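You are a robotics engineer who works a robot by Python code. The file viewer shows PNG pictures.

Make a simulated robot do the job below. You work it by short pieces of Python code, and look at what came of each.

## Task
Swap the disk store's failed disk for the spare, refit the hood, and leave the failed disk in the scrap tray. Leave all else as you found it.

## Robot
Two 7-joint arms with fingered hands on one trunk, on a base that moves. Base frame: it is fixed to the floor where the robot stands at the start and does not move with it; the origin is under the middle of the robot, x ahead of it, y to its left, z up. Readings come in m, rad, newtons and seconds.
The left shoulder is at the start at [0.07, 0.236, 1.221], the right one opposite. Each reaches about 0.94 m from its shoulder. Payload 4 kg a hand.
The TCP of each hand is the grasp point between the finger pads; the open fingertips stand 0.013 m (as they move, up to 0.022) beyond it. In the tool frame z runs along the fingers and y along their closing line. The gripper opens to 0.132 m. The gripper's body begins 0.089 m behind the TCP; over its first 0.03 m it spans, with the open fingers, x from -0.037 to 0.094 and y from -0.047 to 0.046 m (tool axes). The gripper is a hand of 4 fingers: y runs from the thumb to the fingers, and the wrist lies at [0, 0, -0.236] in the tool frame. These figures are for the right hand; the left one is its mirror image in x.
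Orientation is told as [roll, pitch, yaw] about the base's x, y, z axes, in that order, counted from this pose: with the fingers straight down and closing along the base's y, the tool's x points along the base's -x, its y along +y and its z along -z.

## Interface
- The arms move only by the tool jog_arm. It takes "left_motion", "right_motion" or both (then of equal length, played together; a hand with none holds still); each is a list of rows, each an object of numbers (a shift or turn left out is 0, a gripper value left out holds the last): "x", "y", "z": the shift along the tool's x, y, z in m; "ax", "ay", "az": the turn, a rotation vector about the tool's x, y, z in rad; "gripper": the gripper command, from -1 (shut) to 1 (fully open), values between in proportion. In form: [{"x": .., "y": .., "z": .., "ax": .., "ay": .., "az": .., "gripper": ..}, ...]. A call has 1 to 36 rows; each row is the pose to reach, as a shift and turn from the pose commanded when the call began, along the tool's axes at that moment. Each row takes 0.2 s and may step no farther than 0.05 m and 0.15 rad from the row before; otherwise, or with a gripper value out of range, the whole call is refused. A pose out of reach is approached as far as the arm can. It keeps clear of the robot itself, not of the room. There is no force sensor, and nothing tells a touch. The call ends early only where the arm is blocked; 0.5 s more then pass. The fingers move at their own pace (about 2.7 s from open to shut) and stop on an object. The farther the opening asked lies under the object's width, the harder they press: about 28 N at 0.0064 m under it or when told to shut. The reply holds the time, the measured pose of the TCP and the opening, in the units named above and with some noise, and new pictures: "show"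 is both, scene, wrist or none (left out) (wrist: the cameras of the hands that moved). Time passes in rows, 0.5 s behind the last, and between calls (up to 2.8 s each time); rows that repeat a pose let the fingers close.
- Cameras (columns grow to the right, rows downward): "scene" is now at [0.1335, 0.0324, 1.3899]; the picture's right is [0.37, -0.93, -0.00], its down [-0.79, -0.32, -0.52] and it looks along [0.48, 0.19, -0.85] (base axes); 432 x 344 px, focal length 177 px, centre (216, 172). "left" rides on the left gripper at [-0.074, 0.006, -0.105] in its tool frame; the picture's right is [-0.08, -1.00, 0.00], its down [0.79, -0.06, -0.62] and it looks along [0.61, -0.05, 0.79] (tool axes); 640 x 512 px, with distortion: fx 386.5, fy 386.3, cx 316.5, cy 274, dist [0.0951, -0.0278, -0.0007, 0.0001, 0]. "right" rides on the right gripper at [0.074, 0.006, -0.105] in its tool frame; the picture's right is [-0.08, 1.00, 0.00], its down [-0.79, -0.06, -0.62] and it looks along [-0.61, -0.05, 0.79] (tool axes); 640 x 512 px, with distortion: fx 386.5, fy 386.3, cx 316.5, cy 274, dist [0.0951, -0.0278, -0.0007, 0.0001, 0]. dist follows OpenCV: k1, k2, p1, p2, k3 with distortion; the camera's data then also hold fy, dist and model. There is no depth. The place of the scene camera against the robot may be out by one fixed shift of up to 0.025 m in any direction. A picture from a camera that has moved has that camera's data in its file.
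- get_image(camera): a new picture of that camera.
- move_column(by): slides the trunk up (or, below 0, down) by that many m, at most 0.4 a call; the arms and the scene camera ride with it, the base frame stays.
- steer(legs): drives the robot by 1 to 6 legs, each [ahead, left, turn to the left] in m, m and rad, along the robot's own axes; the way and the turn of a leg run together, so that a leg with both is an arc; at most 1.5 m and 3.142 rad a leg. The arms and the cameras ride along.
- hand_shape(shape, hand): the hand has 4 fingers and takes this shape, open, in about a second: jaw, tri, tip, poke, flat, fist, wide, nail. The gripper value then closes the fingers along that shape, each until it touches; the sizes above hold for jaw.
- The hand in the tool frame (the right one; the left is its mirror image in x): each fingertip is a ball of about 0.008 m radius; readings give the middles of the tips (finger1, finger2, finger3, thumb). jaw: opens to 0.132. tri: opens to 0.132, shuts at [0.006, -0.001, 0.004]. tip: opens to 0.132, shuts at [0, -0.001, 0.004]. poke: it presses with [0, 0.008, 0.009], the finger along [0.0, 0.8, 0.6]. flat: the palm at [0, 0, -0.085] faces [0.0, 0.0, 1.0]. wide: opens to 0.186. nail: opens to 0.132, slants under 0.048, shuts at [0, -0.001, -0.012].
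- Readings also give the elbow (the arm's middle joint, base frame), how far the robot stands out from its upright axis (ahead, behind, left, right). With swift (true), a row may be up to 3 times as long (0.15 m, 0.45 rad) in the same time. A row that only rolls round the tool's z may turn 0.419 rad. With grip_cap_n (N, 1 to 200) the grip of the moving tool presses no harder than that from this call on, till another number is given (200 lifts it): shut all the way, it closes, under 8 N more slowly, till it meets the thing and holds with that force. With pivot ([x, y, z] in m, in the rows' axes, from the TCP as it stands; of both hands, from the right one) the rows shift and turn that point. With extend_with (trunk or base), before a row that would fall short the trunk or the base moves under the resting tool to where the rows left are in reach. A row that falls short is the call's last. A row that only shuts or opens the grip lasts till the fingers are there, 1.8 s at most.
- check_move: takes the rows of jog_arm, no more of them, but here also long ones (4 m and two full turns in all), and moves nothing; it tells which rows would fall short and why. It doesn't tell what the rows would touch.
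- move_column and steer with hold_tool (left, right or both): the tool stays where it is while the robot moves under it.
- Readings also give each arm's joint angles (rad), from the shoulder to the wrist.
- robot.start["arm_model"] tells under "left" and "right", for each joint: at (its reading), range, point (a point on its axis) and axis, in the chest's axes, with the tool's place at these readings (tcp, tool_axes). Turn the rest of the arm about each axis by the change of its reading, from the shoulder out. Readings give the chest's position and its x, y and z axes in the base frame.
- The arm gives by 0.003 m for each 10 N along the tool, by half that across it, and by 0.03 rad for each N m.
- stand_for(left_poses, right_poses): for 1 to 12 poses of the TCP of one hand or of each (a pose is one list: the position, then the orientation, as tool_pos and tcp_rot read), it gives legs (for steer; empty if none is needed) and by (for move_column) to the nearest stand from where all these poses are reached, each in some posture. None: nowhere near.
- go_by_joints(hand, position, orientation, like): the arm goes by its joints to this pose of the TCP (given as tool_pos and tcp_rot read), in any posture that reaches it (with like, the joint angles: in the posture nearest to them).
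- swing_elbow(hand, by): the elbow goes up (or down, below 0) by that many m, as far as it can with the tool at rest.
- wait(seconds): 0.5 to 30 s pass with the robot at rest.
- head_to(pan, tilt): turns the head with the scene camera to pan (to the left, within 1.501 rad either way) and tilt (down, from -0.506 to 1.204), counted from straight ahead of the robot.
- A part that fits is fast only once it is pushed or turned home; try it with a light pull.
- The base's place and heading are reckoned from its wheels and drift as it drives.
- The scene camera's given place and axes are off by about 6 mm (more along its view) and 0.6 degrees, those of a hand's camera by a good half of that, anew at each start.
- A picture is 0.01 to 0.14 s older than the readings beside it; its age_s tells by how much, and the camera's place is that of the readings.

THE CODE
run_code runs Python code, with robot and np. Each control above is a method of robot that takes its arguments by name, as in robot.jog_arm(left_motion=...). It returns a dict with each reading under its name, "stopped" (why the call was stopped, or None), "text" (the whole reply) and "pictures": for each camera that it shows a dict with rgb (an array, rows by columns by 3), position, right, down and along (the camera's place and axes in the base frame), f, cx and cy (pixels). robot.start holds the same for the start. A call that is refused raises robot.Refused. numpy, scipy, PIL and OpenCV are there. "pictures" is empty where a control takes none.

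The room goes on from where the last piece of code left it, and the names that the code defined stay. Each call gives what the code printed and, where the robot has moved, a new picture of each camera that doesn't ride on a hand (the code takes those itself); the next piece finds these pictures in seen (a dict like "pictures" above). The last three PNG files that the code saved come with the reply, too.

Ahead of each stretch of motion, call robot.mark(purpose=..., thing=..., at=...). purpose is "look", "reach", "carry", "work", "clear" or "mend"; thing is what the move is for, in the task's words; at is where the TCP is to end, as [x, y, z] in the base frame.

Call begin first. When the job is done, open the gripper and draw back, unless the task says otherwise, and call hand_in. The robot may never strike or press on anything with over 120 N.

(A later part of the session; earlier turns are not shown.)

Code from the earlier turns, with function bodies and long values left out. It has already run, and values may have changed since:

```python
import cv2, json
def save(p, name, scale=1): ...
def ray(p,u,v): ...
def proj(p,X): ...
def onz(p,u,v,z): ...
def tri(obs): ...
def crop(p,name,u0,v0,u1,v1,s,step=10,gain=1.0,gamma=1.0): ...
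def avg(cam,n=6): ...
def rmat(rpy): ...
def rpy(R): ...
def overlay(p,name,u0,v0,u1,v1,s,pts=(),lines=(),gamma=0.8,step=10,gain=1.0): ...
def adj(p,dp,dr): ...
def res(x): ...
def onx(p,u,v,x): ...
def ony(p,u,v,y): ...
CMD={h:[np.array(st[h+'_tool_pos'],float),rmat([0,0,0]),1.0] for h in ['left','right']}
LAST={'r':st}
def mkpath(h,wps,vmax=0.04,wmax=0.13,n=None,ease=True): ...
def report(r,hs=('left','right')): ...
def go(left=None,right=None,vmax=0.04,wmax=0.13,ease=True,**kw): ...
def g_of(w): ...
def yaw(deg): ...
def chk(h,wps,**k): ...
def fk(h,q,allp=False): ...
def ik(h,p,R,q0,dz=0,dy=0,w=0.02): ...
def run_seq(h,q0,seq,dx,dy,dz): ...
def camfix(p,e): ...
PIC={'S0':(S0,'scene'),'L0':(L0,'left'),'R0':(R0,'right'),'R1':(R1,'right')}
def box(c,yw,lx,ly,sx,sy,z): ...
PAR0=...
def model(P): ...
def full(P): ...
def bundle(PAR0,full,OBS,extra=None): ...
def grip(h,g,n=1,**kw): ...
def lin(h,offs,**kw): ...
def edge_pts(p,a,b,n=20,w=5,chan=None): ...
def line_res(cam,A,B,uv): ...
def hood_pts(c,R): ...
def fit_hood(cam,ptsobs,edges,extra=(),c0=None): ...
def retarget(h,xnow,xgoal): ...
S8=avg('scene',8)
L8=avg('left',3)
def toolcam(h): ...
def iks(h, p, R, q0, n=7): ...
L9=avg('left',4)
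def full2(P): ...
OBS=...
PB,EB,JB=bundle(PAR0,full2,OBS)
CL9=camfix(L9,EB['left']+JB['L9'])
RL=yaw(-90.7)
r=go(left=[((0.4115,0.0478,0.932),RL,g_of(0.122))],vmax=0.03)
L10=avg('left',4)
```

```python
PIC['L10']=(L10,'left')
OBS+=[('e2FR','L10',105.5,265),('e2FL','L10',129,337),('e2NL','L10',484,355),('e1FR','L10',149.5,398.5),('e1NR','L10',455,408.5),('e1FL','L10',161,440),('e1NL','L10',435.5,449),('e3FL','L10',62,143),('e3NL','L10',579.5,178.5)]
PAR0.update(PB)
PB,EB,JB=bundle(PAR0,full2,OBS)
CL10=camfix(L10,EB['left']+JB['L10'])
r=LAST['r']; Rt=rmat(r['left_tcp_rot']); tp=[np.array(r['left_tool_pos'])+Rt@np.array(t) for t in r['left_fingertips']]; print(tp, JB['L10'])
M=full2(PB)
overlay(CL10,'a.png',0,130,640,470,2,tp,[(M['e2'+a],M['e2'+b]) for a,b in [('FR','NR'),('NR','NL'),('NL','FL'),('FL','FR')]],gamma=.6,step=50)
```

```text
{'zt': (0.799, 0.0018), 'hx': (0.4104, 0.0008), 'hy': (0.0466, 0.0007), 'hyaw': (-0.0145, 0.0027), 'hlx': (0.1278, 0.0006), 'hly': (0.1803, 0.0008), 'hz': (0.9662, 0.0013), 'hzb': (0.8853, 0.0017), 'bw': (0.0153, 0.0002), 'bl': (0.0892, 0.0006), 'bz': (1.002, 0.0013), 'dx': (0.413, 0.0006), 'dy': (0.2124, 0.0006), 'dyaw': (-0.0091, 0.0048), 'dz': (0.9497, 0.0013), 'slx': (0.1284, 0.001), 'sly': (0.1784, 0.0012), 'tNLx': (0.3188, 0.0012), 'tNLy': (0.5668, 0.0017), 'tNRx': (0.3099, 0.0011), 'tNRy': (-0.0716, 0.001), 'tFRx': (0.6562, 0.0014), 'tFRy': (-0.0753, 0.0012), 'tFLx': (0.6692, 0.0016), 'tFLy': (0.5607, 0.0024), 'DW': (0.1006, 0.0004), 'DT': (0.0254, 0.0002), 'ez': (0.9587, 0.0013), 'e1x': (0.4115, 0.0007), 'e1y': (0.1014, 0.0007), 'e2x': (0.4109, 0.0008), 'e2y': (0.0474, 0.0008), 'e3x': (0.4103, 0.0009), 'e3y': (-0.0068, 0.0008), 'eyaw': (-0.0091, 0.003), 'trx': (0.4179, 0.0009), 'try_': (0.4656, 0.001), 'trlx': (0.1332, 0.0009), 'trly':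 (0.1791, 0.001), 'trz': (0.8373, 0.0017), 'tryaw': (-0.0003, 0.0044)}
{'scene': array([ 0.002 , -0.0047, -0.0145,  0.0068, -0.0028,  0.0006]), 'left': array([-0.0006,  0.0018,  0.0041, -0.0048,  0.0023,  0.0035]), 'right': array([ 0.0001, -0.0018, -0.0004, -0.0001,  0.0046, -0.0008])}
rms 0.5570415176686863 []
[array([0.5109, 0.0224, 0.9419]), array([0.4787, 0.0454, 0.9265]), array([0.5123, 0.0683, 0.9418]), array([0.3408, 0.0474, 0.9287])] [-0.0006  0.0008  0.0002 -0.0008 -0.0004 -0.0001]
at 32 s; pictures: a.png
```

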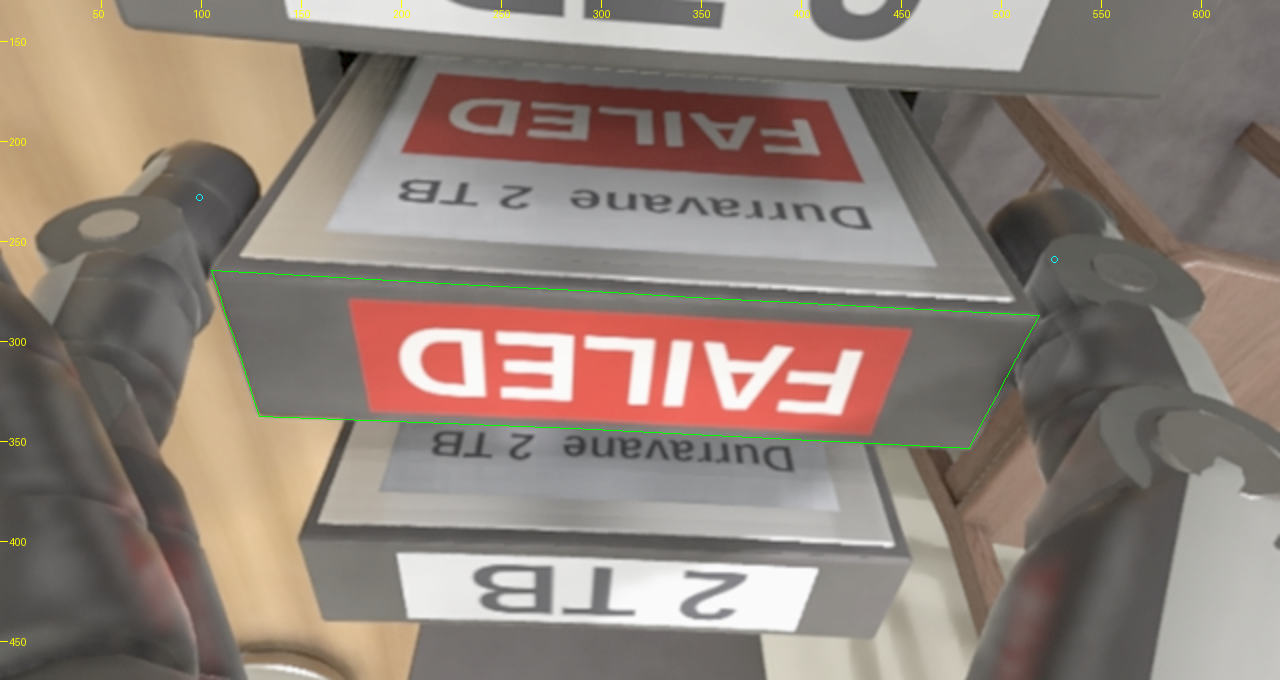

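```python
r=grip('left',-1)
L11=avg('left',4); save(L11,'a.png',1.5); G11=r
```

```text
t 34.3 stopped None chest [0.0051, -0.0023, 1.3111] base [-0.0033, -0.0002, -0.003]
left pos [0.4104, 0.0468, 0.9325] rot [0.003, 0.003, -1.584] gap 0.0958 | cmd [0.4115 0.0478 0.932 ] [ 0.     0.    -1.583] -1
   q [2.115, 0.024, -2.433, 2.072, -0.613, 0.141, -2.854] elbow [0.3802, 0.222, 1.4682]
[[-0.0231, 0.094, -0.0041], [0.0004, 0.0552, 0.006], [0.0232, 0.0943, -0.0043], [-0.0004, -0.0573, 0.0041]]
at 34 s; pictures: scene, a.png
```

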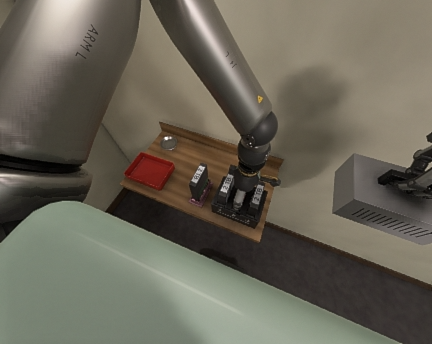

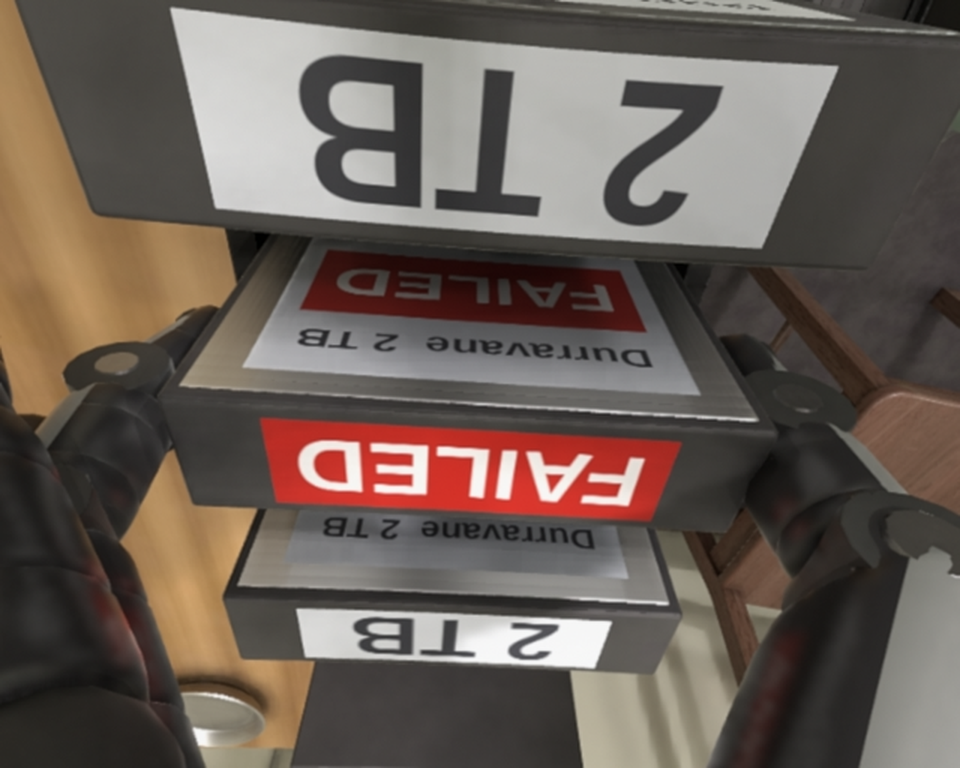

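```python
BAY=dict(cmd=CMD['left'][0].copy(),pos=np.array(G11['left_tool_pos']),R=RL.copy())
robot.mark(purpose='work',thing='failed disk',at=[0.4115,0.0478,0.952])
r=lin('left',[(0,0,z) for z in [0.0015,0.003,0.005,0.007,0.009,0.012,0.016,0.020]])
print(r['left_fingertips'])
L12=avg('left',4); save(L12,'a.png',1.5)
S12=avg('scene',6); crop(S12,'b.png',180,150,290,245,10,gamma=0.7)
```

```text
t 36.3 stopped None chest [0.0054, -0.002, 1.3111] base [-0.0033, -0.0002, -0.003]
left pos [0.4105, 0.0493, 0.9528] rot [0.001, 0.001, -1.584] gap 0.0991 | cmd [0.4115 0.0478 0.952 ] [ 0.     0.    -1.583] -1
   q [2.162, 0.045, -2.412, 2.093, -0.625, 0.182, -2.852] elbow [0.3725, 0.2311, 1.4869]
[[-0.023, 0.079, 0.0042], [-0.0004, 0.0539, 0.0059], [0.0231, 0.0776, 0.0041], [0.0001, -0.0583, 0.0042]]
at 36 s; pictures: scene, a.png, b.png
```

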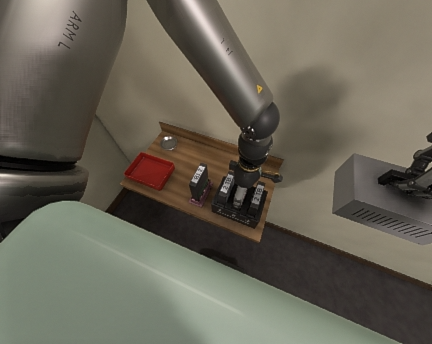

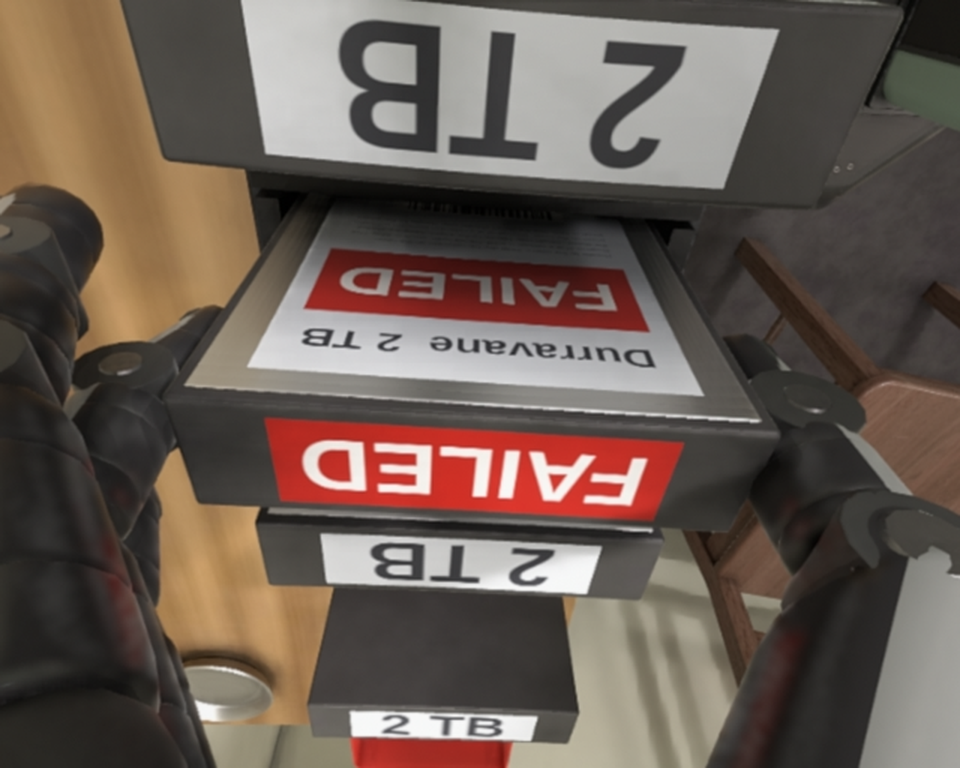

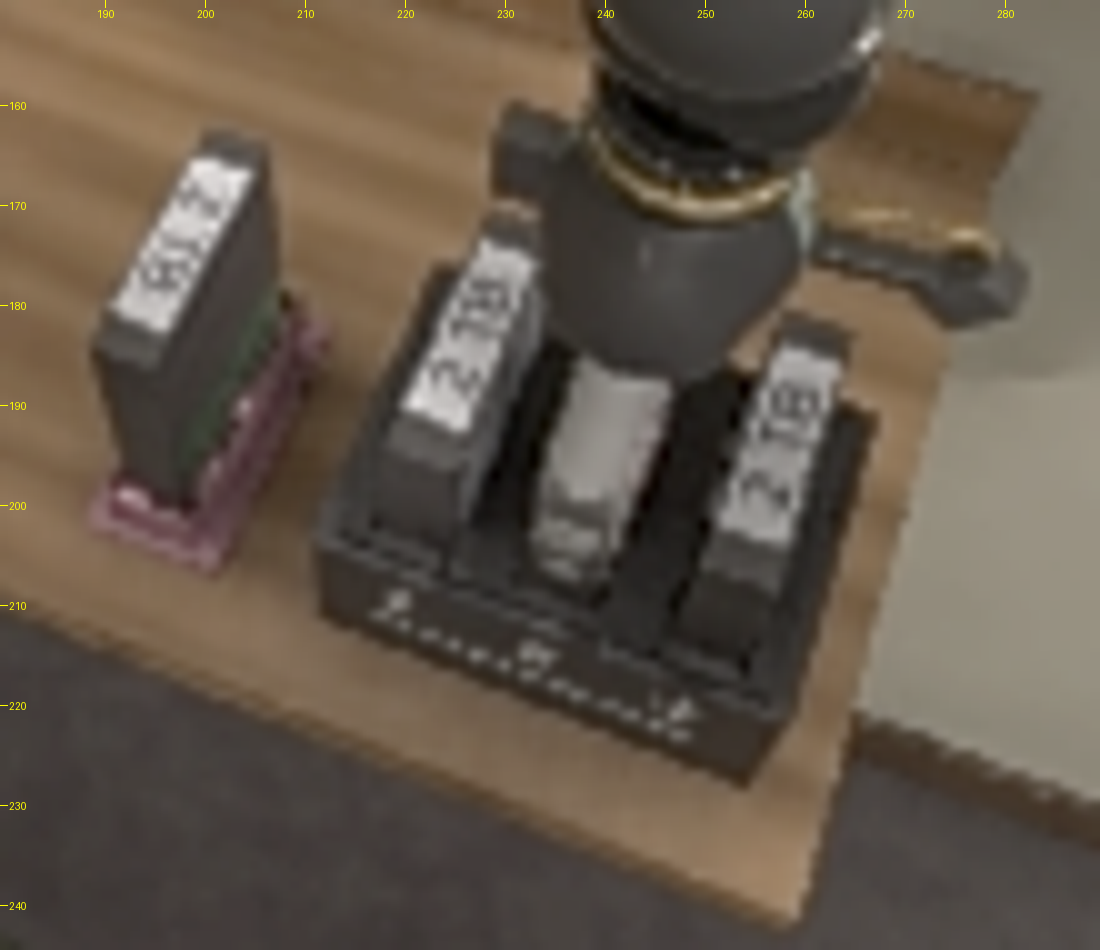

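```python
def lin(h,offs,g=None,**kw):
    p0,R0_,g0=CMD[h]; rows=[]
    for o in offs:
        d=R0_.T@np.array(o,float); rows.append(dict(x=float(d[0]),y=float(d[1]),z=float(d[2])))
        if g is not None: rows[-1]['gripper']=float(g)
    r=robot.jog_arm(**{h+'_motion':rows},**kw); CMD[h][0]=p0+np.array(offs[-1],float); LAST['r']=r
    if g is not None: CMD[h][2]=g
    report(r,[h]); print(r[h+'_fingertips'])
    if r['stopped']: print(r['text'])
    return r
GH=g_of(0.086)
robot.mark(purpose='carry',thing='failed disk',at=[0.42,0.45,0.925])
r=lin('left',[(0,0,z) for z in [0.004,0.012,0.025,0.042,0.06,0.072,0.078]],g=GH)
L13=avg('left',4); save(L13,'a.png',1.5); crop(L13,'b.png',190,20,450,180,5,10,gain=1.5,gamma=.6); G13=r
S13=avg('scene',6); crop(S13,'c.png',180,140,290,245,9,gamma=0.6)
```

```text
t 38.0 stopped None chest [0.0036, -0.0024, 1.3116] base [-0.0033, -0.0002, -0.003]
left pos [0.4104, 0.0472, 1.0296] rot [0.001, 0.002, -1.582] gap 0.0991 | cmd [0.4115 0.0478 1.03  ] [ 0.     0.    -1.583] 0.303
   q [2.344, 0.117, -2.325, 2.149, -0.665, 0.349, -2.833] elbow [0.3359, 0.2557, 1.5395]
[[-0.023, 0.079, 0.0042], [-0.0004, 0.0539, 0.0059], [0.0231, 0.0776, 0.0041], [0.0001, -0.0583, 0.0042]]
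at 38 s; pictures: scene, a.png, b.png, c.png
```

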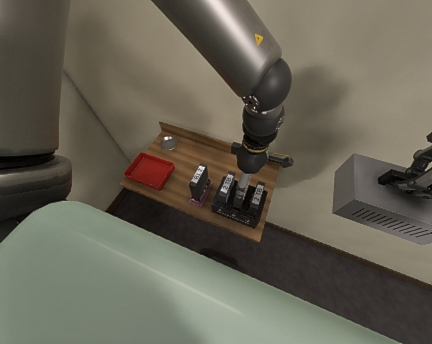

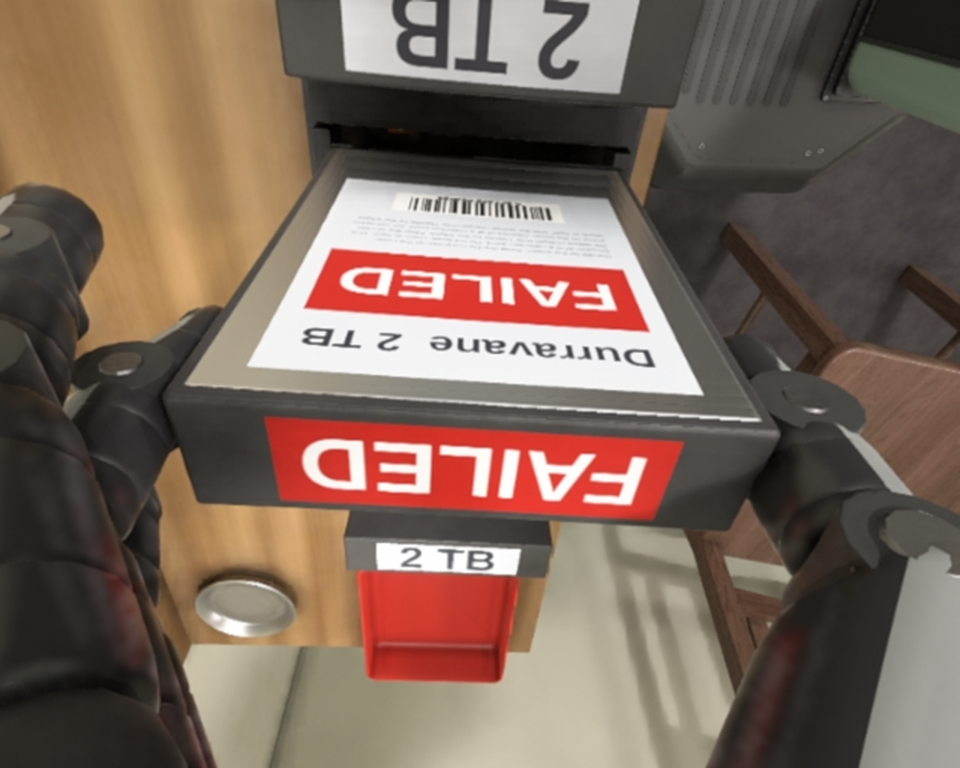

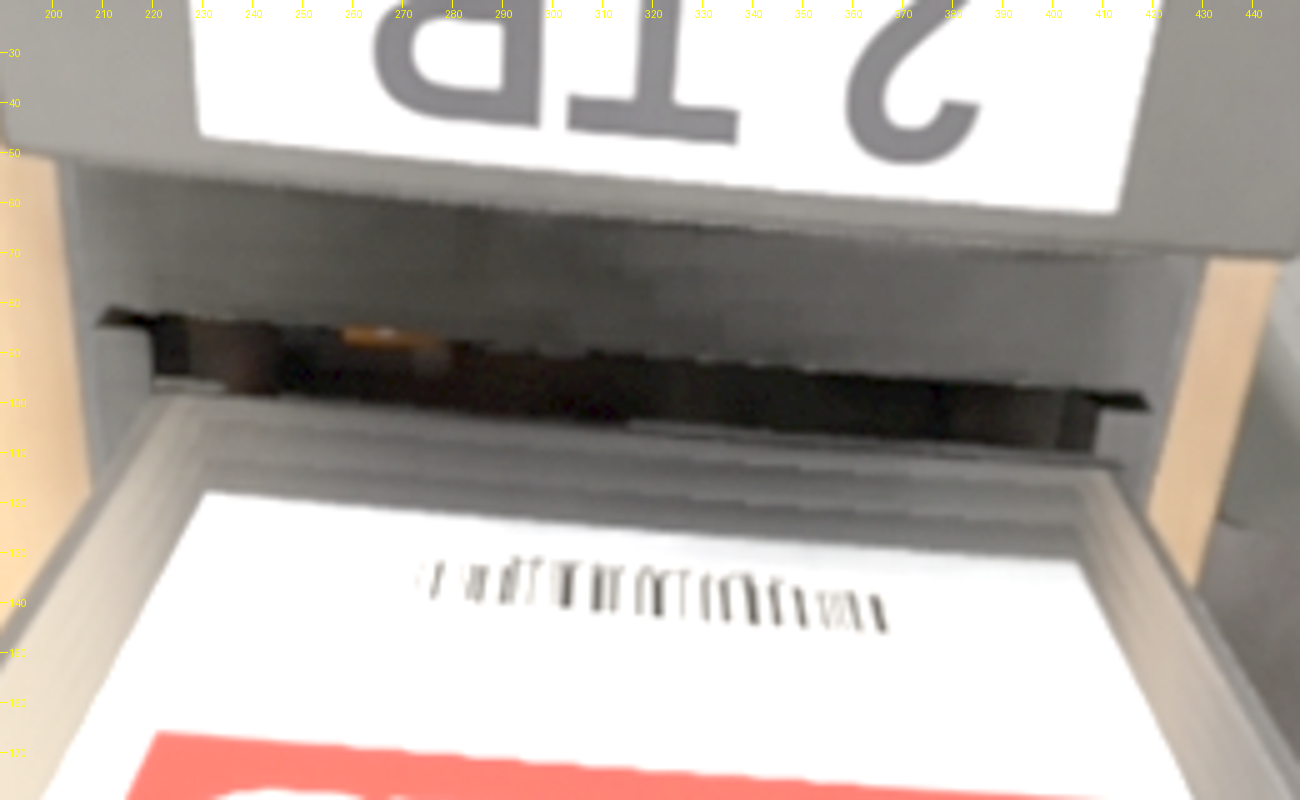

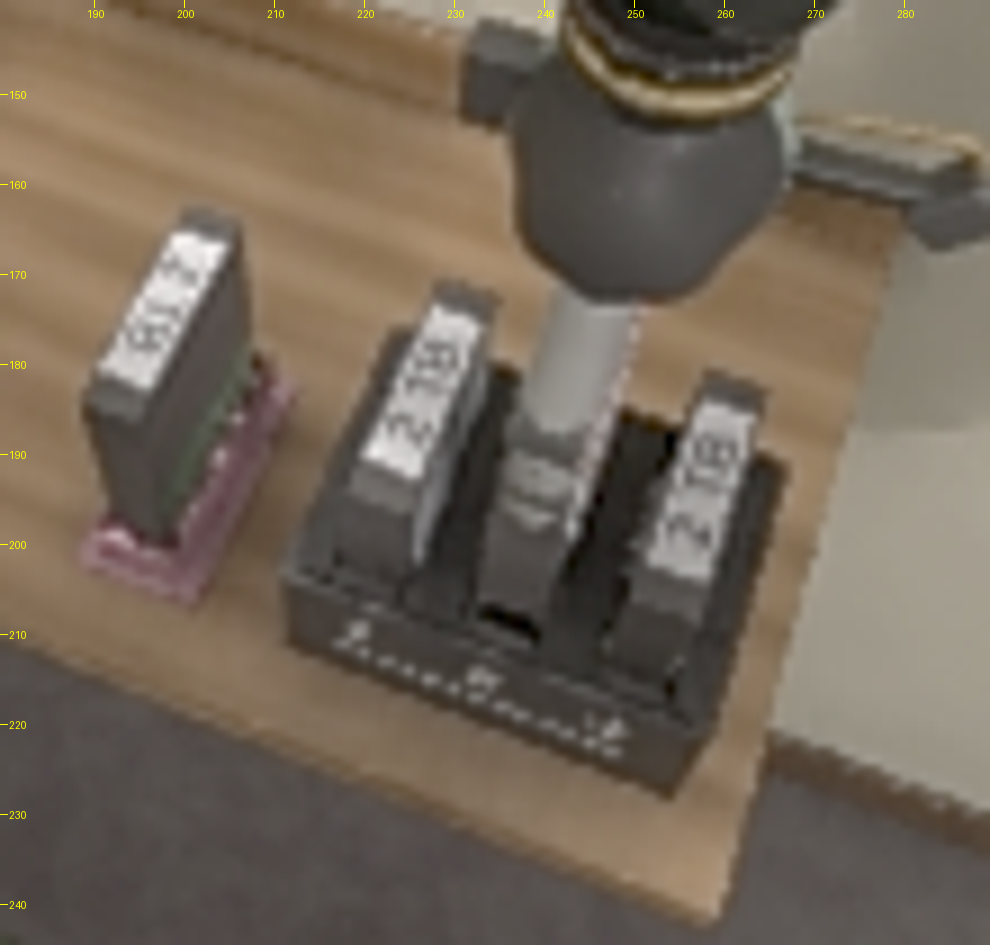

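```python
W=[((0.4115,0.0478,1.085),RL),((0.412,0.065,1.103),yaw(-82)),((0.415,0.21,1.103),yaw(-25)),((0.418,0.34,1.07),yaw(30)),((0.418,0.43,1.0),yaw(75)),((0.418,0.445,0.95),yaw(88.8))]
rows,_=mkpath('left',W,0.04,0.135); print(len(rows))
print(robot.check_move(left_motion=rows)['text'])
p0,R0_,_g=CMD['left']
for w in rows: print(np.round(p0+R0_@[w['x'],w['y'],w['z']],3),round(np.degrees(w['az'])),end=' | ')
```

```text
26
every row is in reach
left fingertips at the last pose, as now bent (base frame): [[0.34, 0.47, 0.946], [0.364, 0.446, 0.944], [0.339, 0.424, 0.946], [0.476, 0.444, 0.946]]
[0.412 0.048 1.054] 0 | [0.412 0.048 1.086] 0 | [0.412 0.064 1.103] -8 | [0.412 0.081 1.103] -16 | [0.413 0.099 1.103] -23 | [0.413 0.119 1.103] -31 | [0.414 0.139 1.103] -39 | [0.414 0.16  1.103] -46 | [0.414 0.18  1.103] -54 | [0.415 0.2   1.103] -62 | [0.415 0.219 1.103] -69 | [0.416 0.237 1.101] -77 | [0.416 0.256 1.098] -84 | [0.417 0.274 1.093] -92 | [0.417 0.292 1.088] -100 | [0.418 0.31  1.082] -107 | [0.418 0.327 1.075] -115 | [0.418 0.344 1.068] -123 | [0.418 0.361 1.06 ] -130 | [0.418 0.378 1.051] -138 | [0.418 0.394 1.04 ] -145 | [0.418 0.41  1.026] -153 | [0.418 0.423 1.011] -161 | [0.418 0.433 0.993] -168 | [0.418 0.442 0.965] -176 | [0.418 0.445 0.95 ] -180 |
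at 38 s; pictures: scene
```

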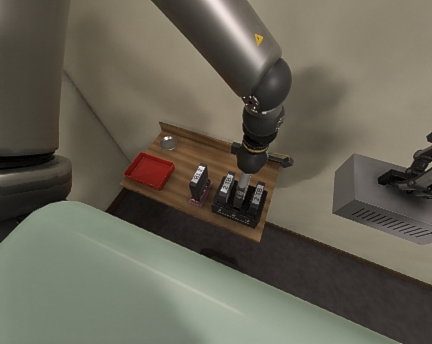

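```python
r=go(left=W,vmax=0.04,wmax=0.135); print(r['left_fingertips'])
L14=avg('left',4); save(L14,'a.png',2)
S14=avg('scene',6); crop(S14,'b.png',100,110,220,215,10,gamma=0.7)
```

```text
rows 26
t 44.4 stopped None chest [0.0045, 0.0014, 1.3097] base [-0.0033, -0.0002, -0.003]
left pos [0.4169, 0.4451, 0.9505] rot [-0.002, -0.001, 1.55] gap 0.0991 | cmd [0.418 0.445 0.95 ] [0.     0.     1.5499] 0.303
   q [2.094, 1.33, -2.337, 1.97, -1.286, 0.009, -0.998] elbow [0.17, 0.5704, 1.3444]
[[-0.023, 0.079, 0.0042], [-0.0004, 0.0539, 0.0059], [0.0231, 0.0776, 0.0041], [0.0001, -0.0583, 0.0042]]
at 44 s; pictures: scene, a.png, b.png
```

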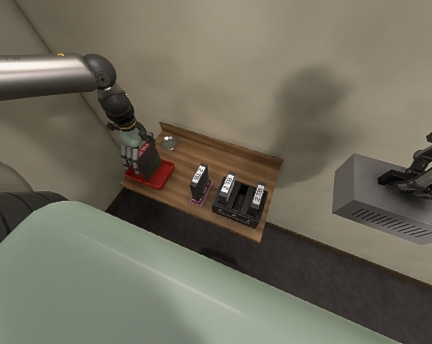

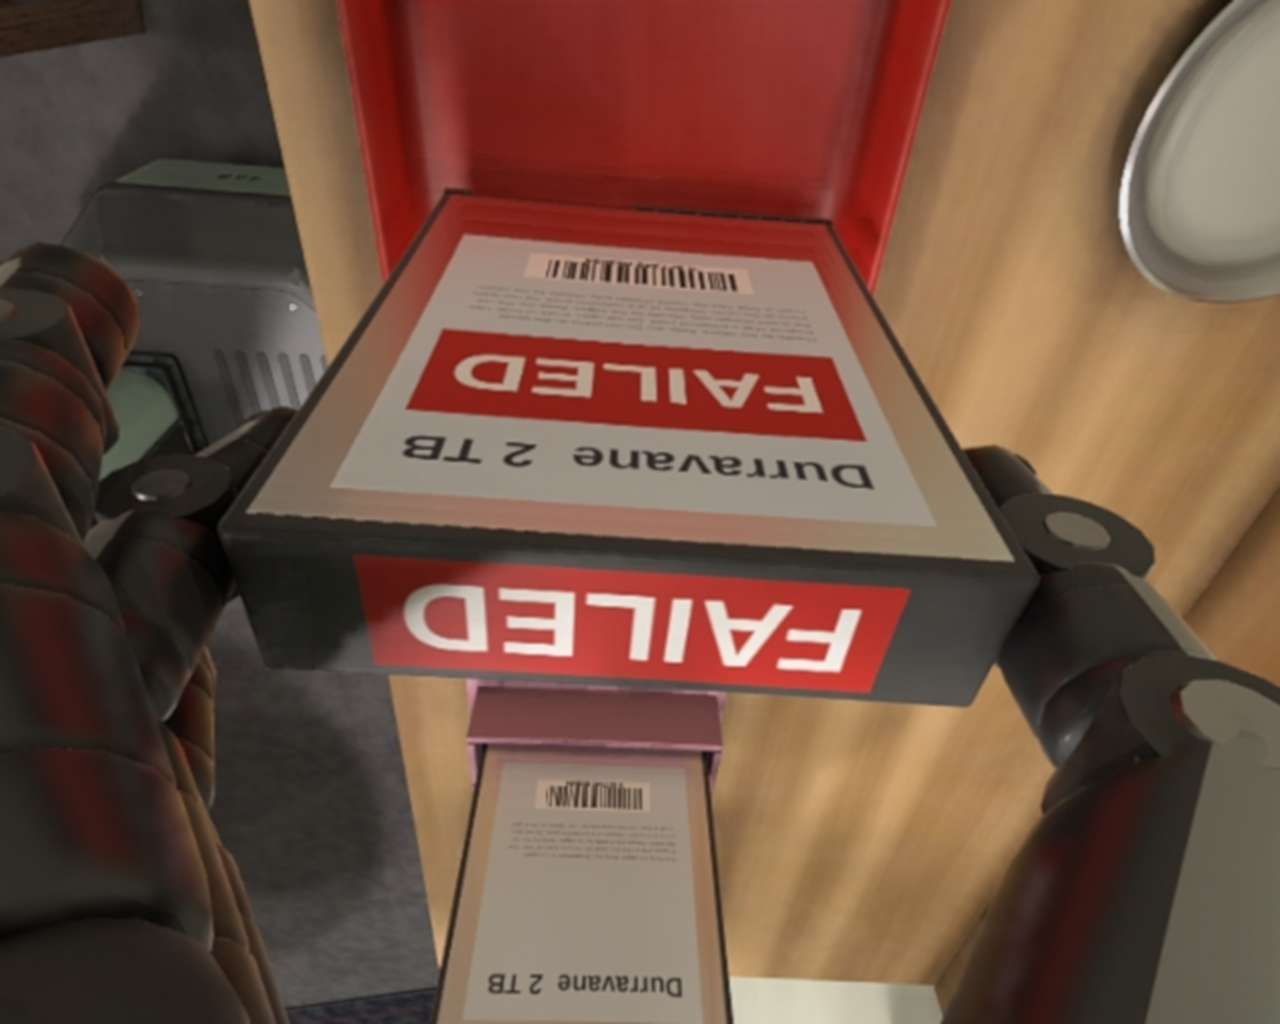

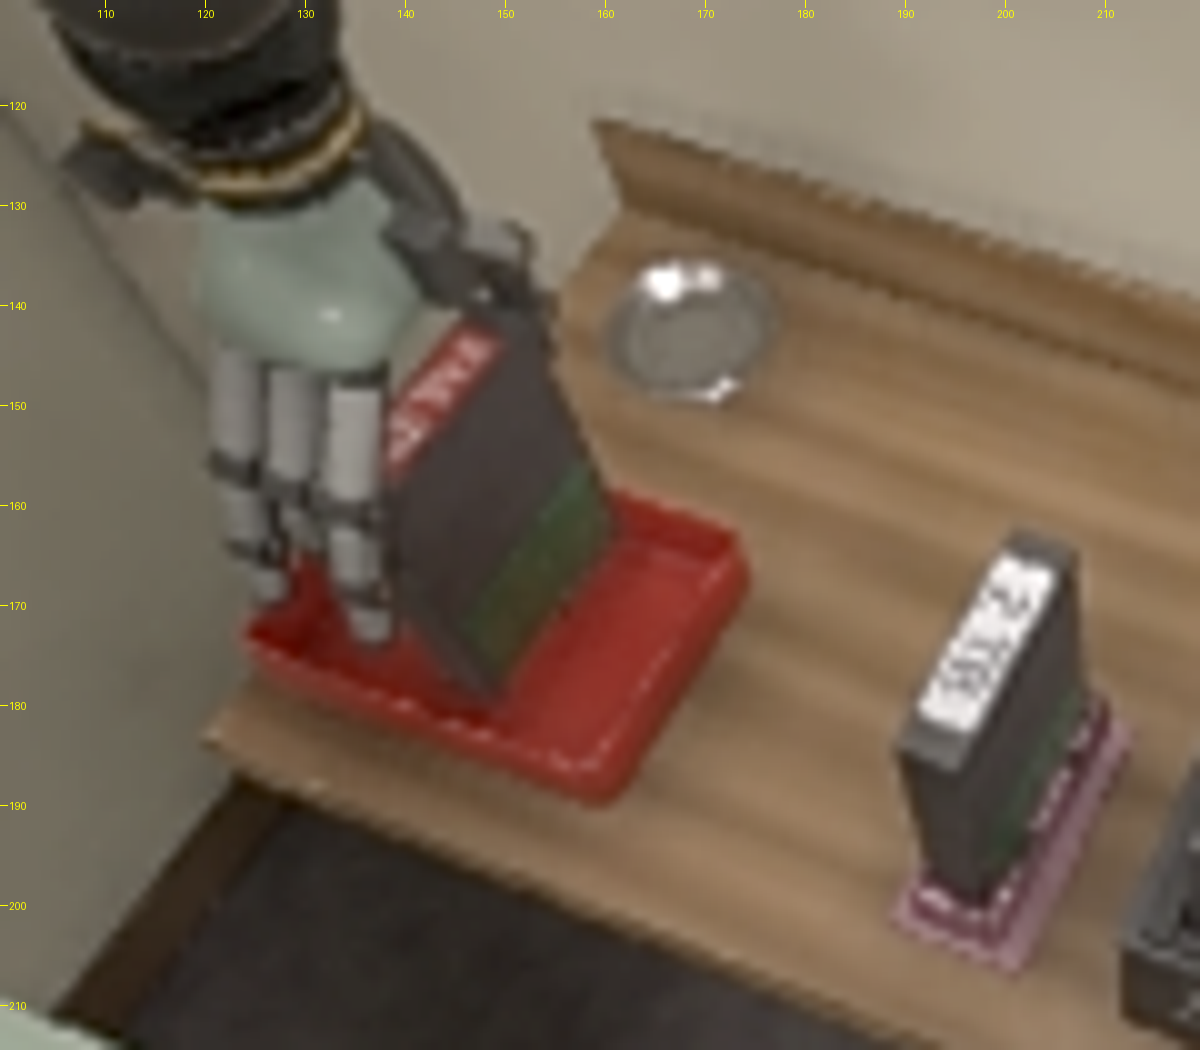

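```python
r=lin('left',[(0,0,-z) for z in [0.009,0.018,0.024,0.0275,0.0295,0.0305]])
L15=avg('left',4); save(L15,'a.png',1.5)
S15=avg('scene',6); crop(S15,'b.png',100,110,220,215,8,gamma=0.7)
for L in (L13,L14,L15): print(edge_pts(L,(260,121),(380,128),3,4).ravel(), edge_pts(L,(230,282),(400,291),3,4).ravel())
```

```text
t 45.8 stopped None chest [0.0036, 0.0, 1.3123] base [-0.0033, -0.0002, -0.003]
left pos [0.4197, 0.443, 0.924] rot [0.004, 0.0, 1.548] gap 0.0987 | cmd [0.418  0.445  0.9195] [0.     0.     1.5499] 0.303
   q [1.904, 1.323, -2.213, 1.929, -1.246, -0.035, -1.019] elbow [0.1793, 0.5642, 1.3285]
[[-0.023, 0.079, 0.0042], [-0.0004, 0.0539, 0.0059], [0.0231, 0.0776, 0.0041], [0.0001, -0.0583, 0.0042]]
[260.0049 120.9163 319.9117 126.0129 379.8646 130.3203] [230.0768 280.5487 315.0486 285.5824 400.0139 290.7366]
[260.1111 119.0953 320.0263 124.0486 379.979  128.3604] [230.0963 280.1811 315.0667 285.2403 400.0258 290.5122]
[260.1122 119.0774 320.0329 123.9354 379.9896 128.1776] [230.0031 281.9409 314.9888 286.7124 399.9649 291.6621]
at 46 s; pictures: scene, a.png, b.png
```

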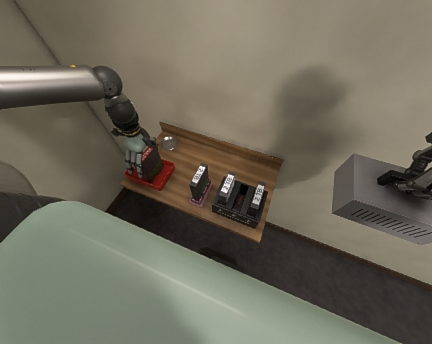

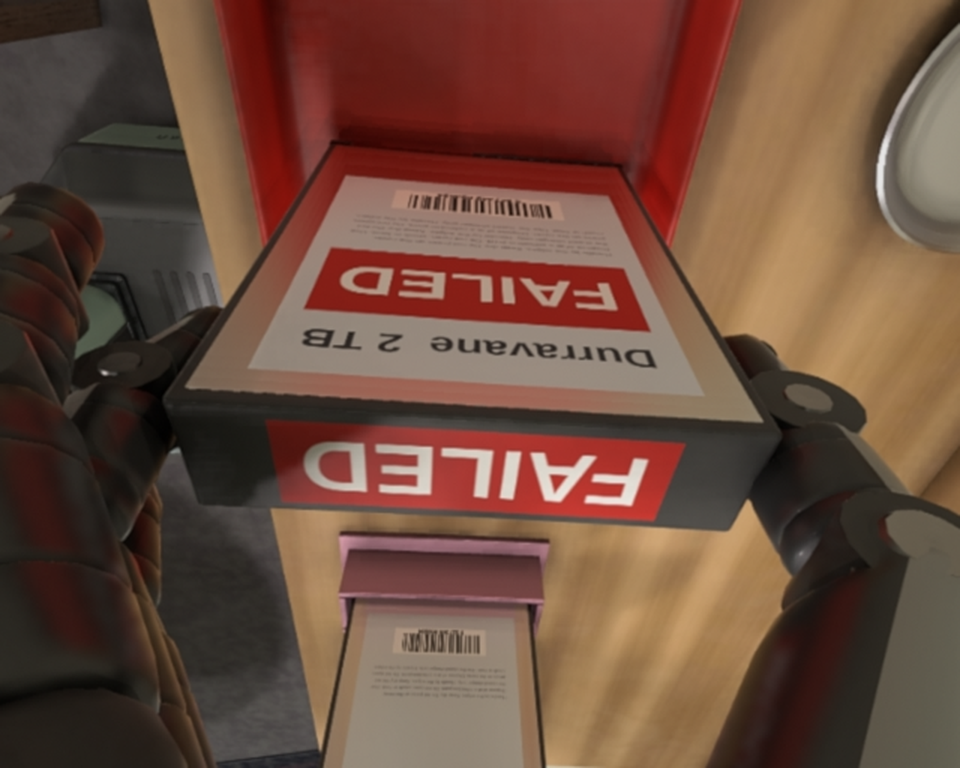

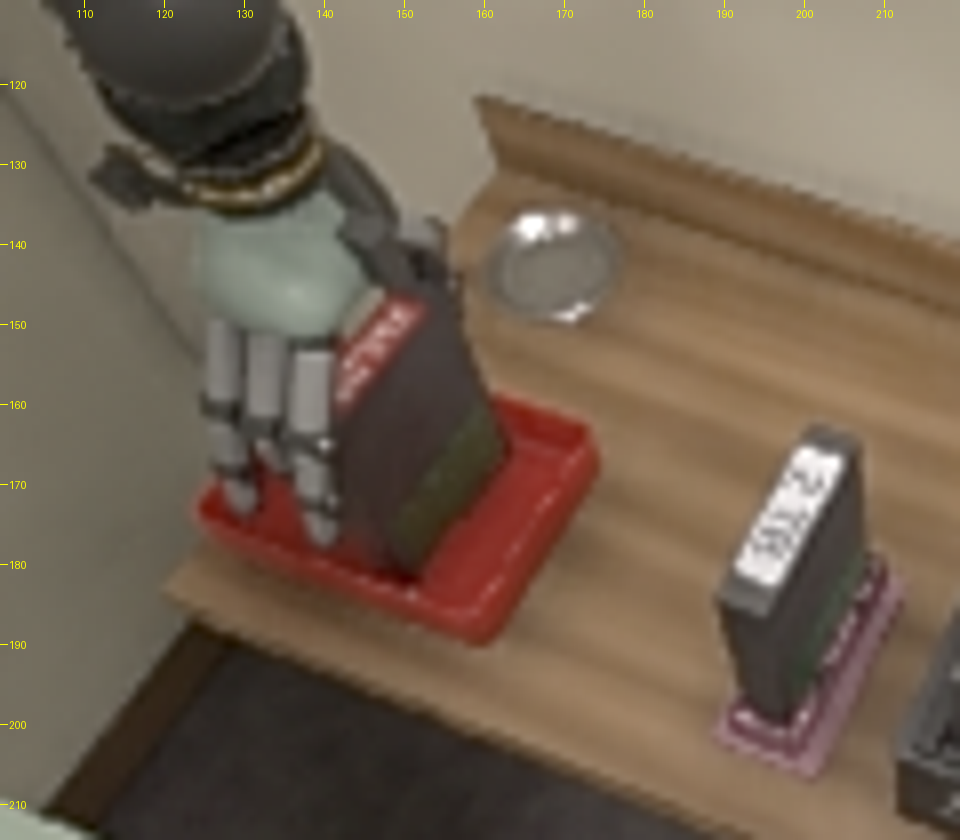

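```python
robot.mark(purpose='clear',thing='failed disk',at=[0.418,0.444,0.98])
r=lin('left',[(0.0005,-0.001,0.003),(0.0005,-0.001,0.004)])
r=grip('left',g_of(0.128))
robot.mark(purpose='reach',thing='spare disk',at=[0.4125,0.2124,0.923])
RS=yaw(89.4)
r=go(left=[((0.418,0.44,0.975),None),((0.416,0.36,1.0),RS),((0.4125,0.2124,0.995),RS,g_of(0.122))],vmax=0.04); print(r['left_fingertips'])
L16=avg('left',4); save(L16,'a.png',2)
S16=avg('scene',6); crop(S16,'b.png',100,110,280,235,7,gamma=0.7)
```

```text
t 46.5 stopped None chest [0.0034, 0.0013, 1.3121] base [-0.0033, -0.0002, -0.003]
left pos [0.4177, 0.4426, 0.9239] rot [0.004, 0.0, 1.548] gap 0.0988 | cmd [0.4185 0.444  0.9235] [0.     0.     1.5499] 0.303
   q [1.908, 1.325, -2.21, 1.937, -1.251, -0.037, -1.012] elbow [0.1814, 0.5637, 1.327]
[[-0.023, 0.079, 0.0042], [-0.0004, 0.0539, 0.0059], [0.0231, 0.0776, 0.0041], [0.0001, -0.0583, 0.0042]]
t 48.0 stopped None chest [0.0026, 0.0012, 1.3118] base [-0.0033, -0.0002, -0.003]
left pos [0.418, 0.4428, 0.9238] rot [-0.001, -0.001, 1.551] gap 0.1278 | cmd [0.4185 0.444  0.9235] [0.     0.     1.5499] 0.939
   q [1.906, 1.328, -2.21, 1.937, -1.248, -0.038, -1.014] elbow [0.1748, 0.5655, 1.3281]
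[[-0.0232, 0.1011, -0.011], [-0.0008, 0.0721, 0.0045], [0.0232, 0.1003, -0.011], [0.0, -0.0744, 0.0038]]
rows 8
t 50.8 stopped None chest [0.0043, -0.0001, 1.3115] base [-0.0033, -0.0002, -0.003]
left pos [0.4128, 0.2112, 0.9949] rot [0.003, 0.001, 1.561] gap 0.1213 | cmd [0.4125 0.2124 0.995 ] [0.     0.     1.5603] 0.848
   q [1.962, 0.798, -2.061, 2.246, -1.246, 0.086, -0.185] elbow [0.3183, 0.4649, 1.3967]
[[-0.0232, 0.1011, -0.011], [0.0009, 0.0691, 0.0049], [0.0232, 0.1003, -0.011], [0.0002, -0.0712, 0.0043]]
at 51 s; pictures: scene, a.png, b.png
```

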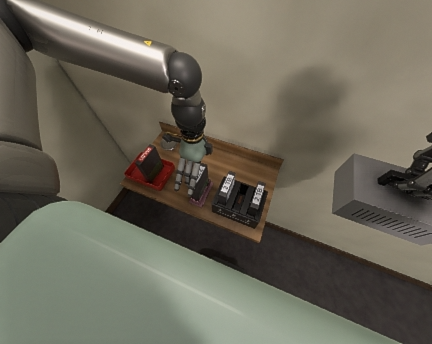

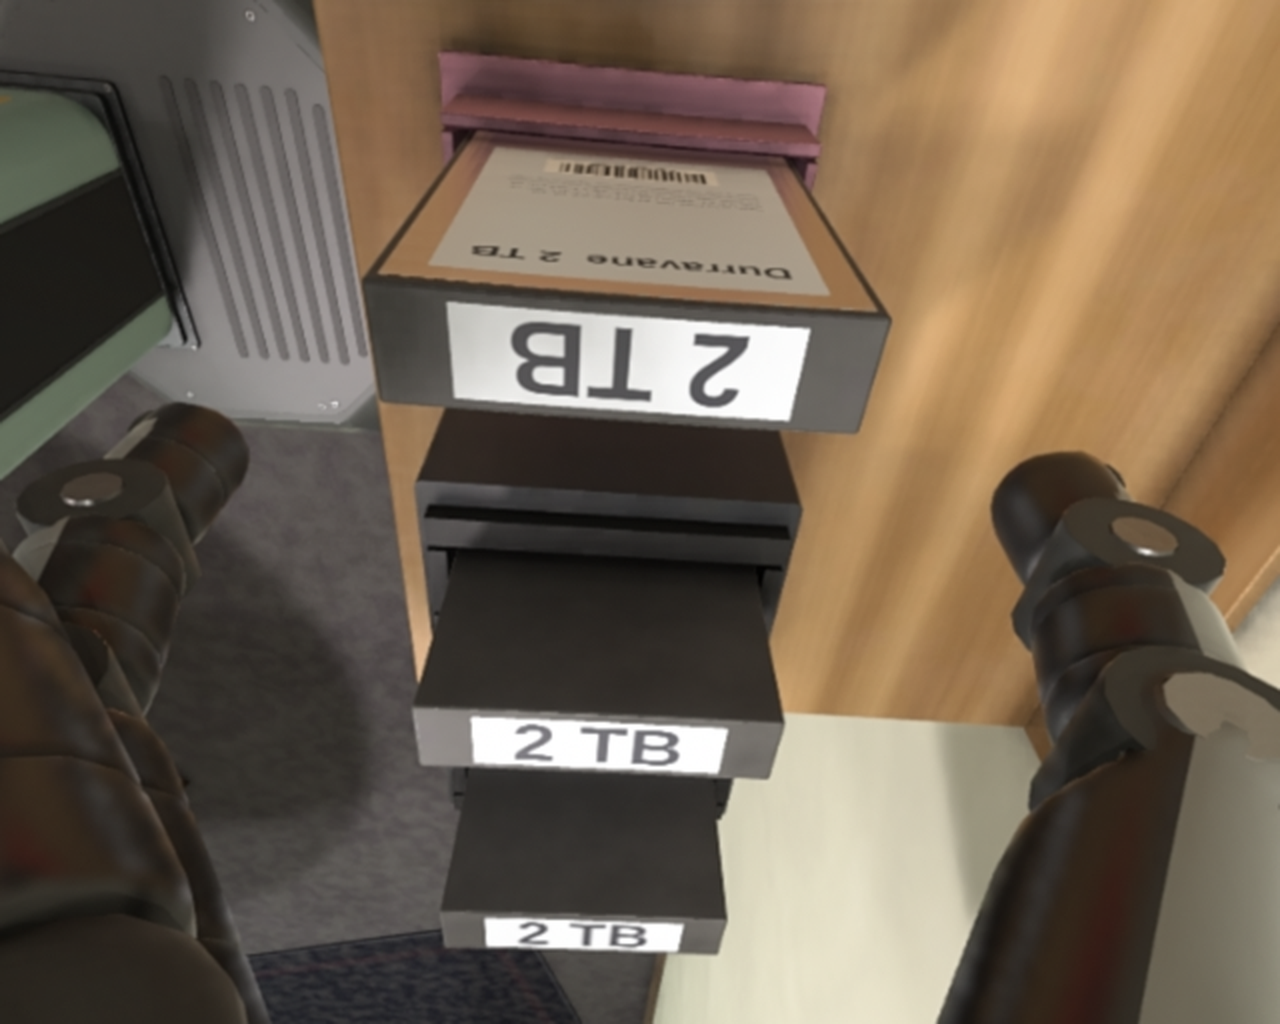

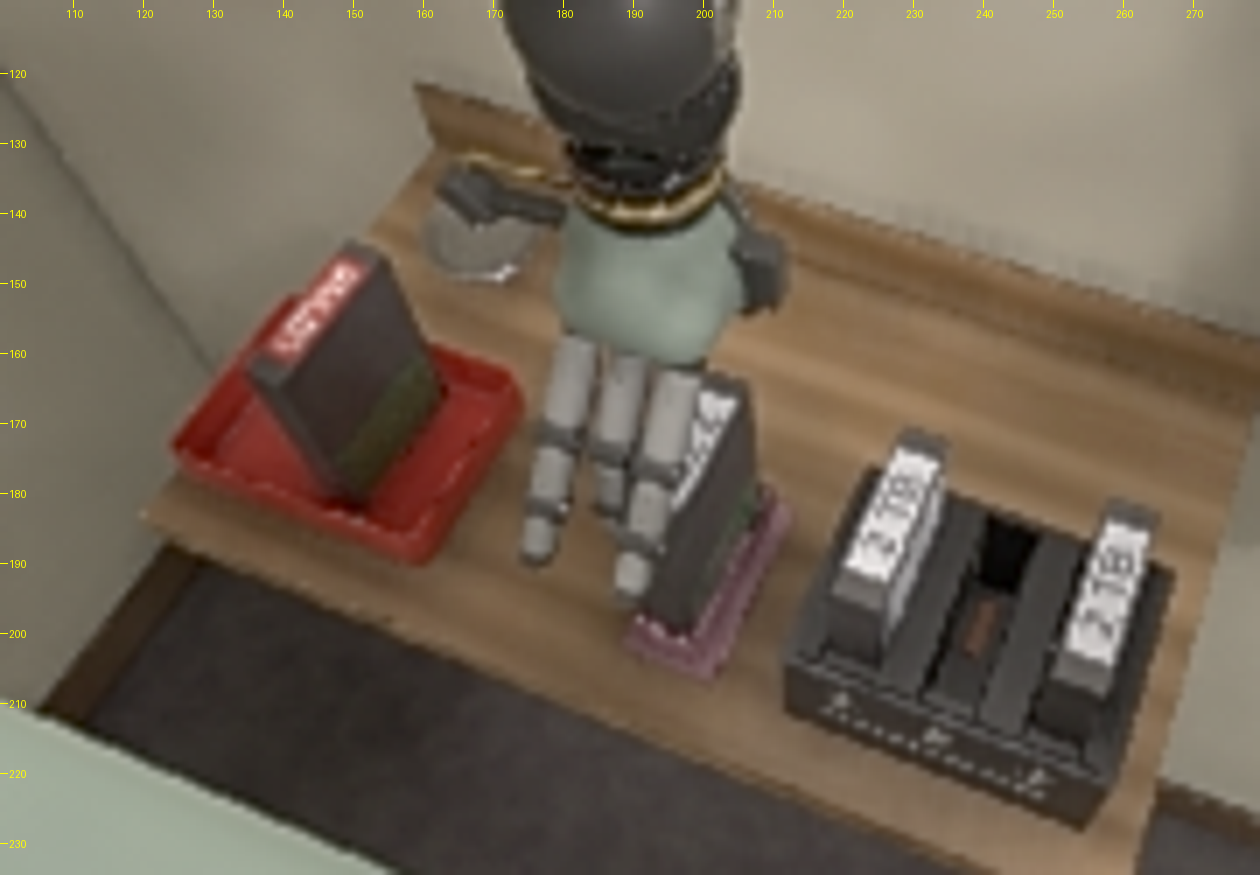

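```python
def quad(p,c,w=3):
    """refine a pixel quadrilateral by its four edges"""
    c=np.array(c,float); L=[]
    for i in range(4):
        a,b=c[i],c[(i+1)%4]; e=edge_pts(p,a+(b-a)*.1,a+(b-a)*.9,15,w)
        # fit in undistorted coordinates
        K=np.array([[p['f'],0,p['cx']],[0,p['fy'],p['cy']],[0,0,1]])
        u=cv2.undistortPoints(e[:,None,:],K,np.array(p['dist'],float))[:,0]
        vx,vy,x0,y0=cv2.fitLine(u.astype(np.float32),cv2.DIST_HUBER,0.002,1e-5,1e-5).ravel(); L.append(np.cross([x0,y0,1],[x0+vx,y0+vy,1]))
    out=[]
    for i in range(4):
        x=np.cross(L[i-1],L[i]); x=x/x[2]
        out.append(cv2.projectPoints(np.array([x],float),np.zeros(3),np.zeros(3),K,np.array(p['dist'],float))[0][0,0])
    return np.array(out)
PIC['L16']=(L16,'left')
crop(L16,'a.png',170,120,460,230,5,10,gain=1.3,gamma=.7)
crop(L16,'b.png',195,225,410,490,5,10,gain=1.3,gamma=.7)
```

```text
at 51 s; pictures: a.png, b.png
```

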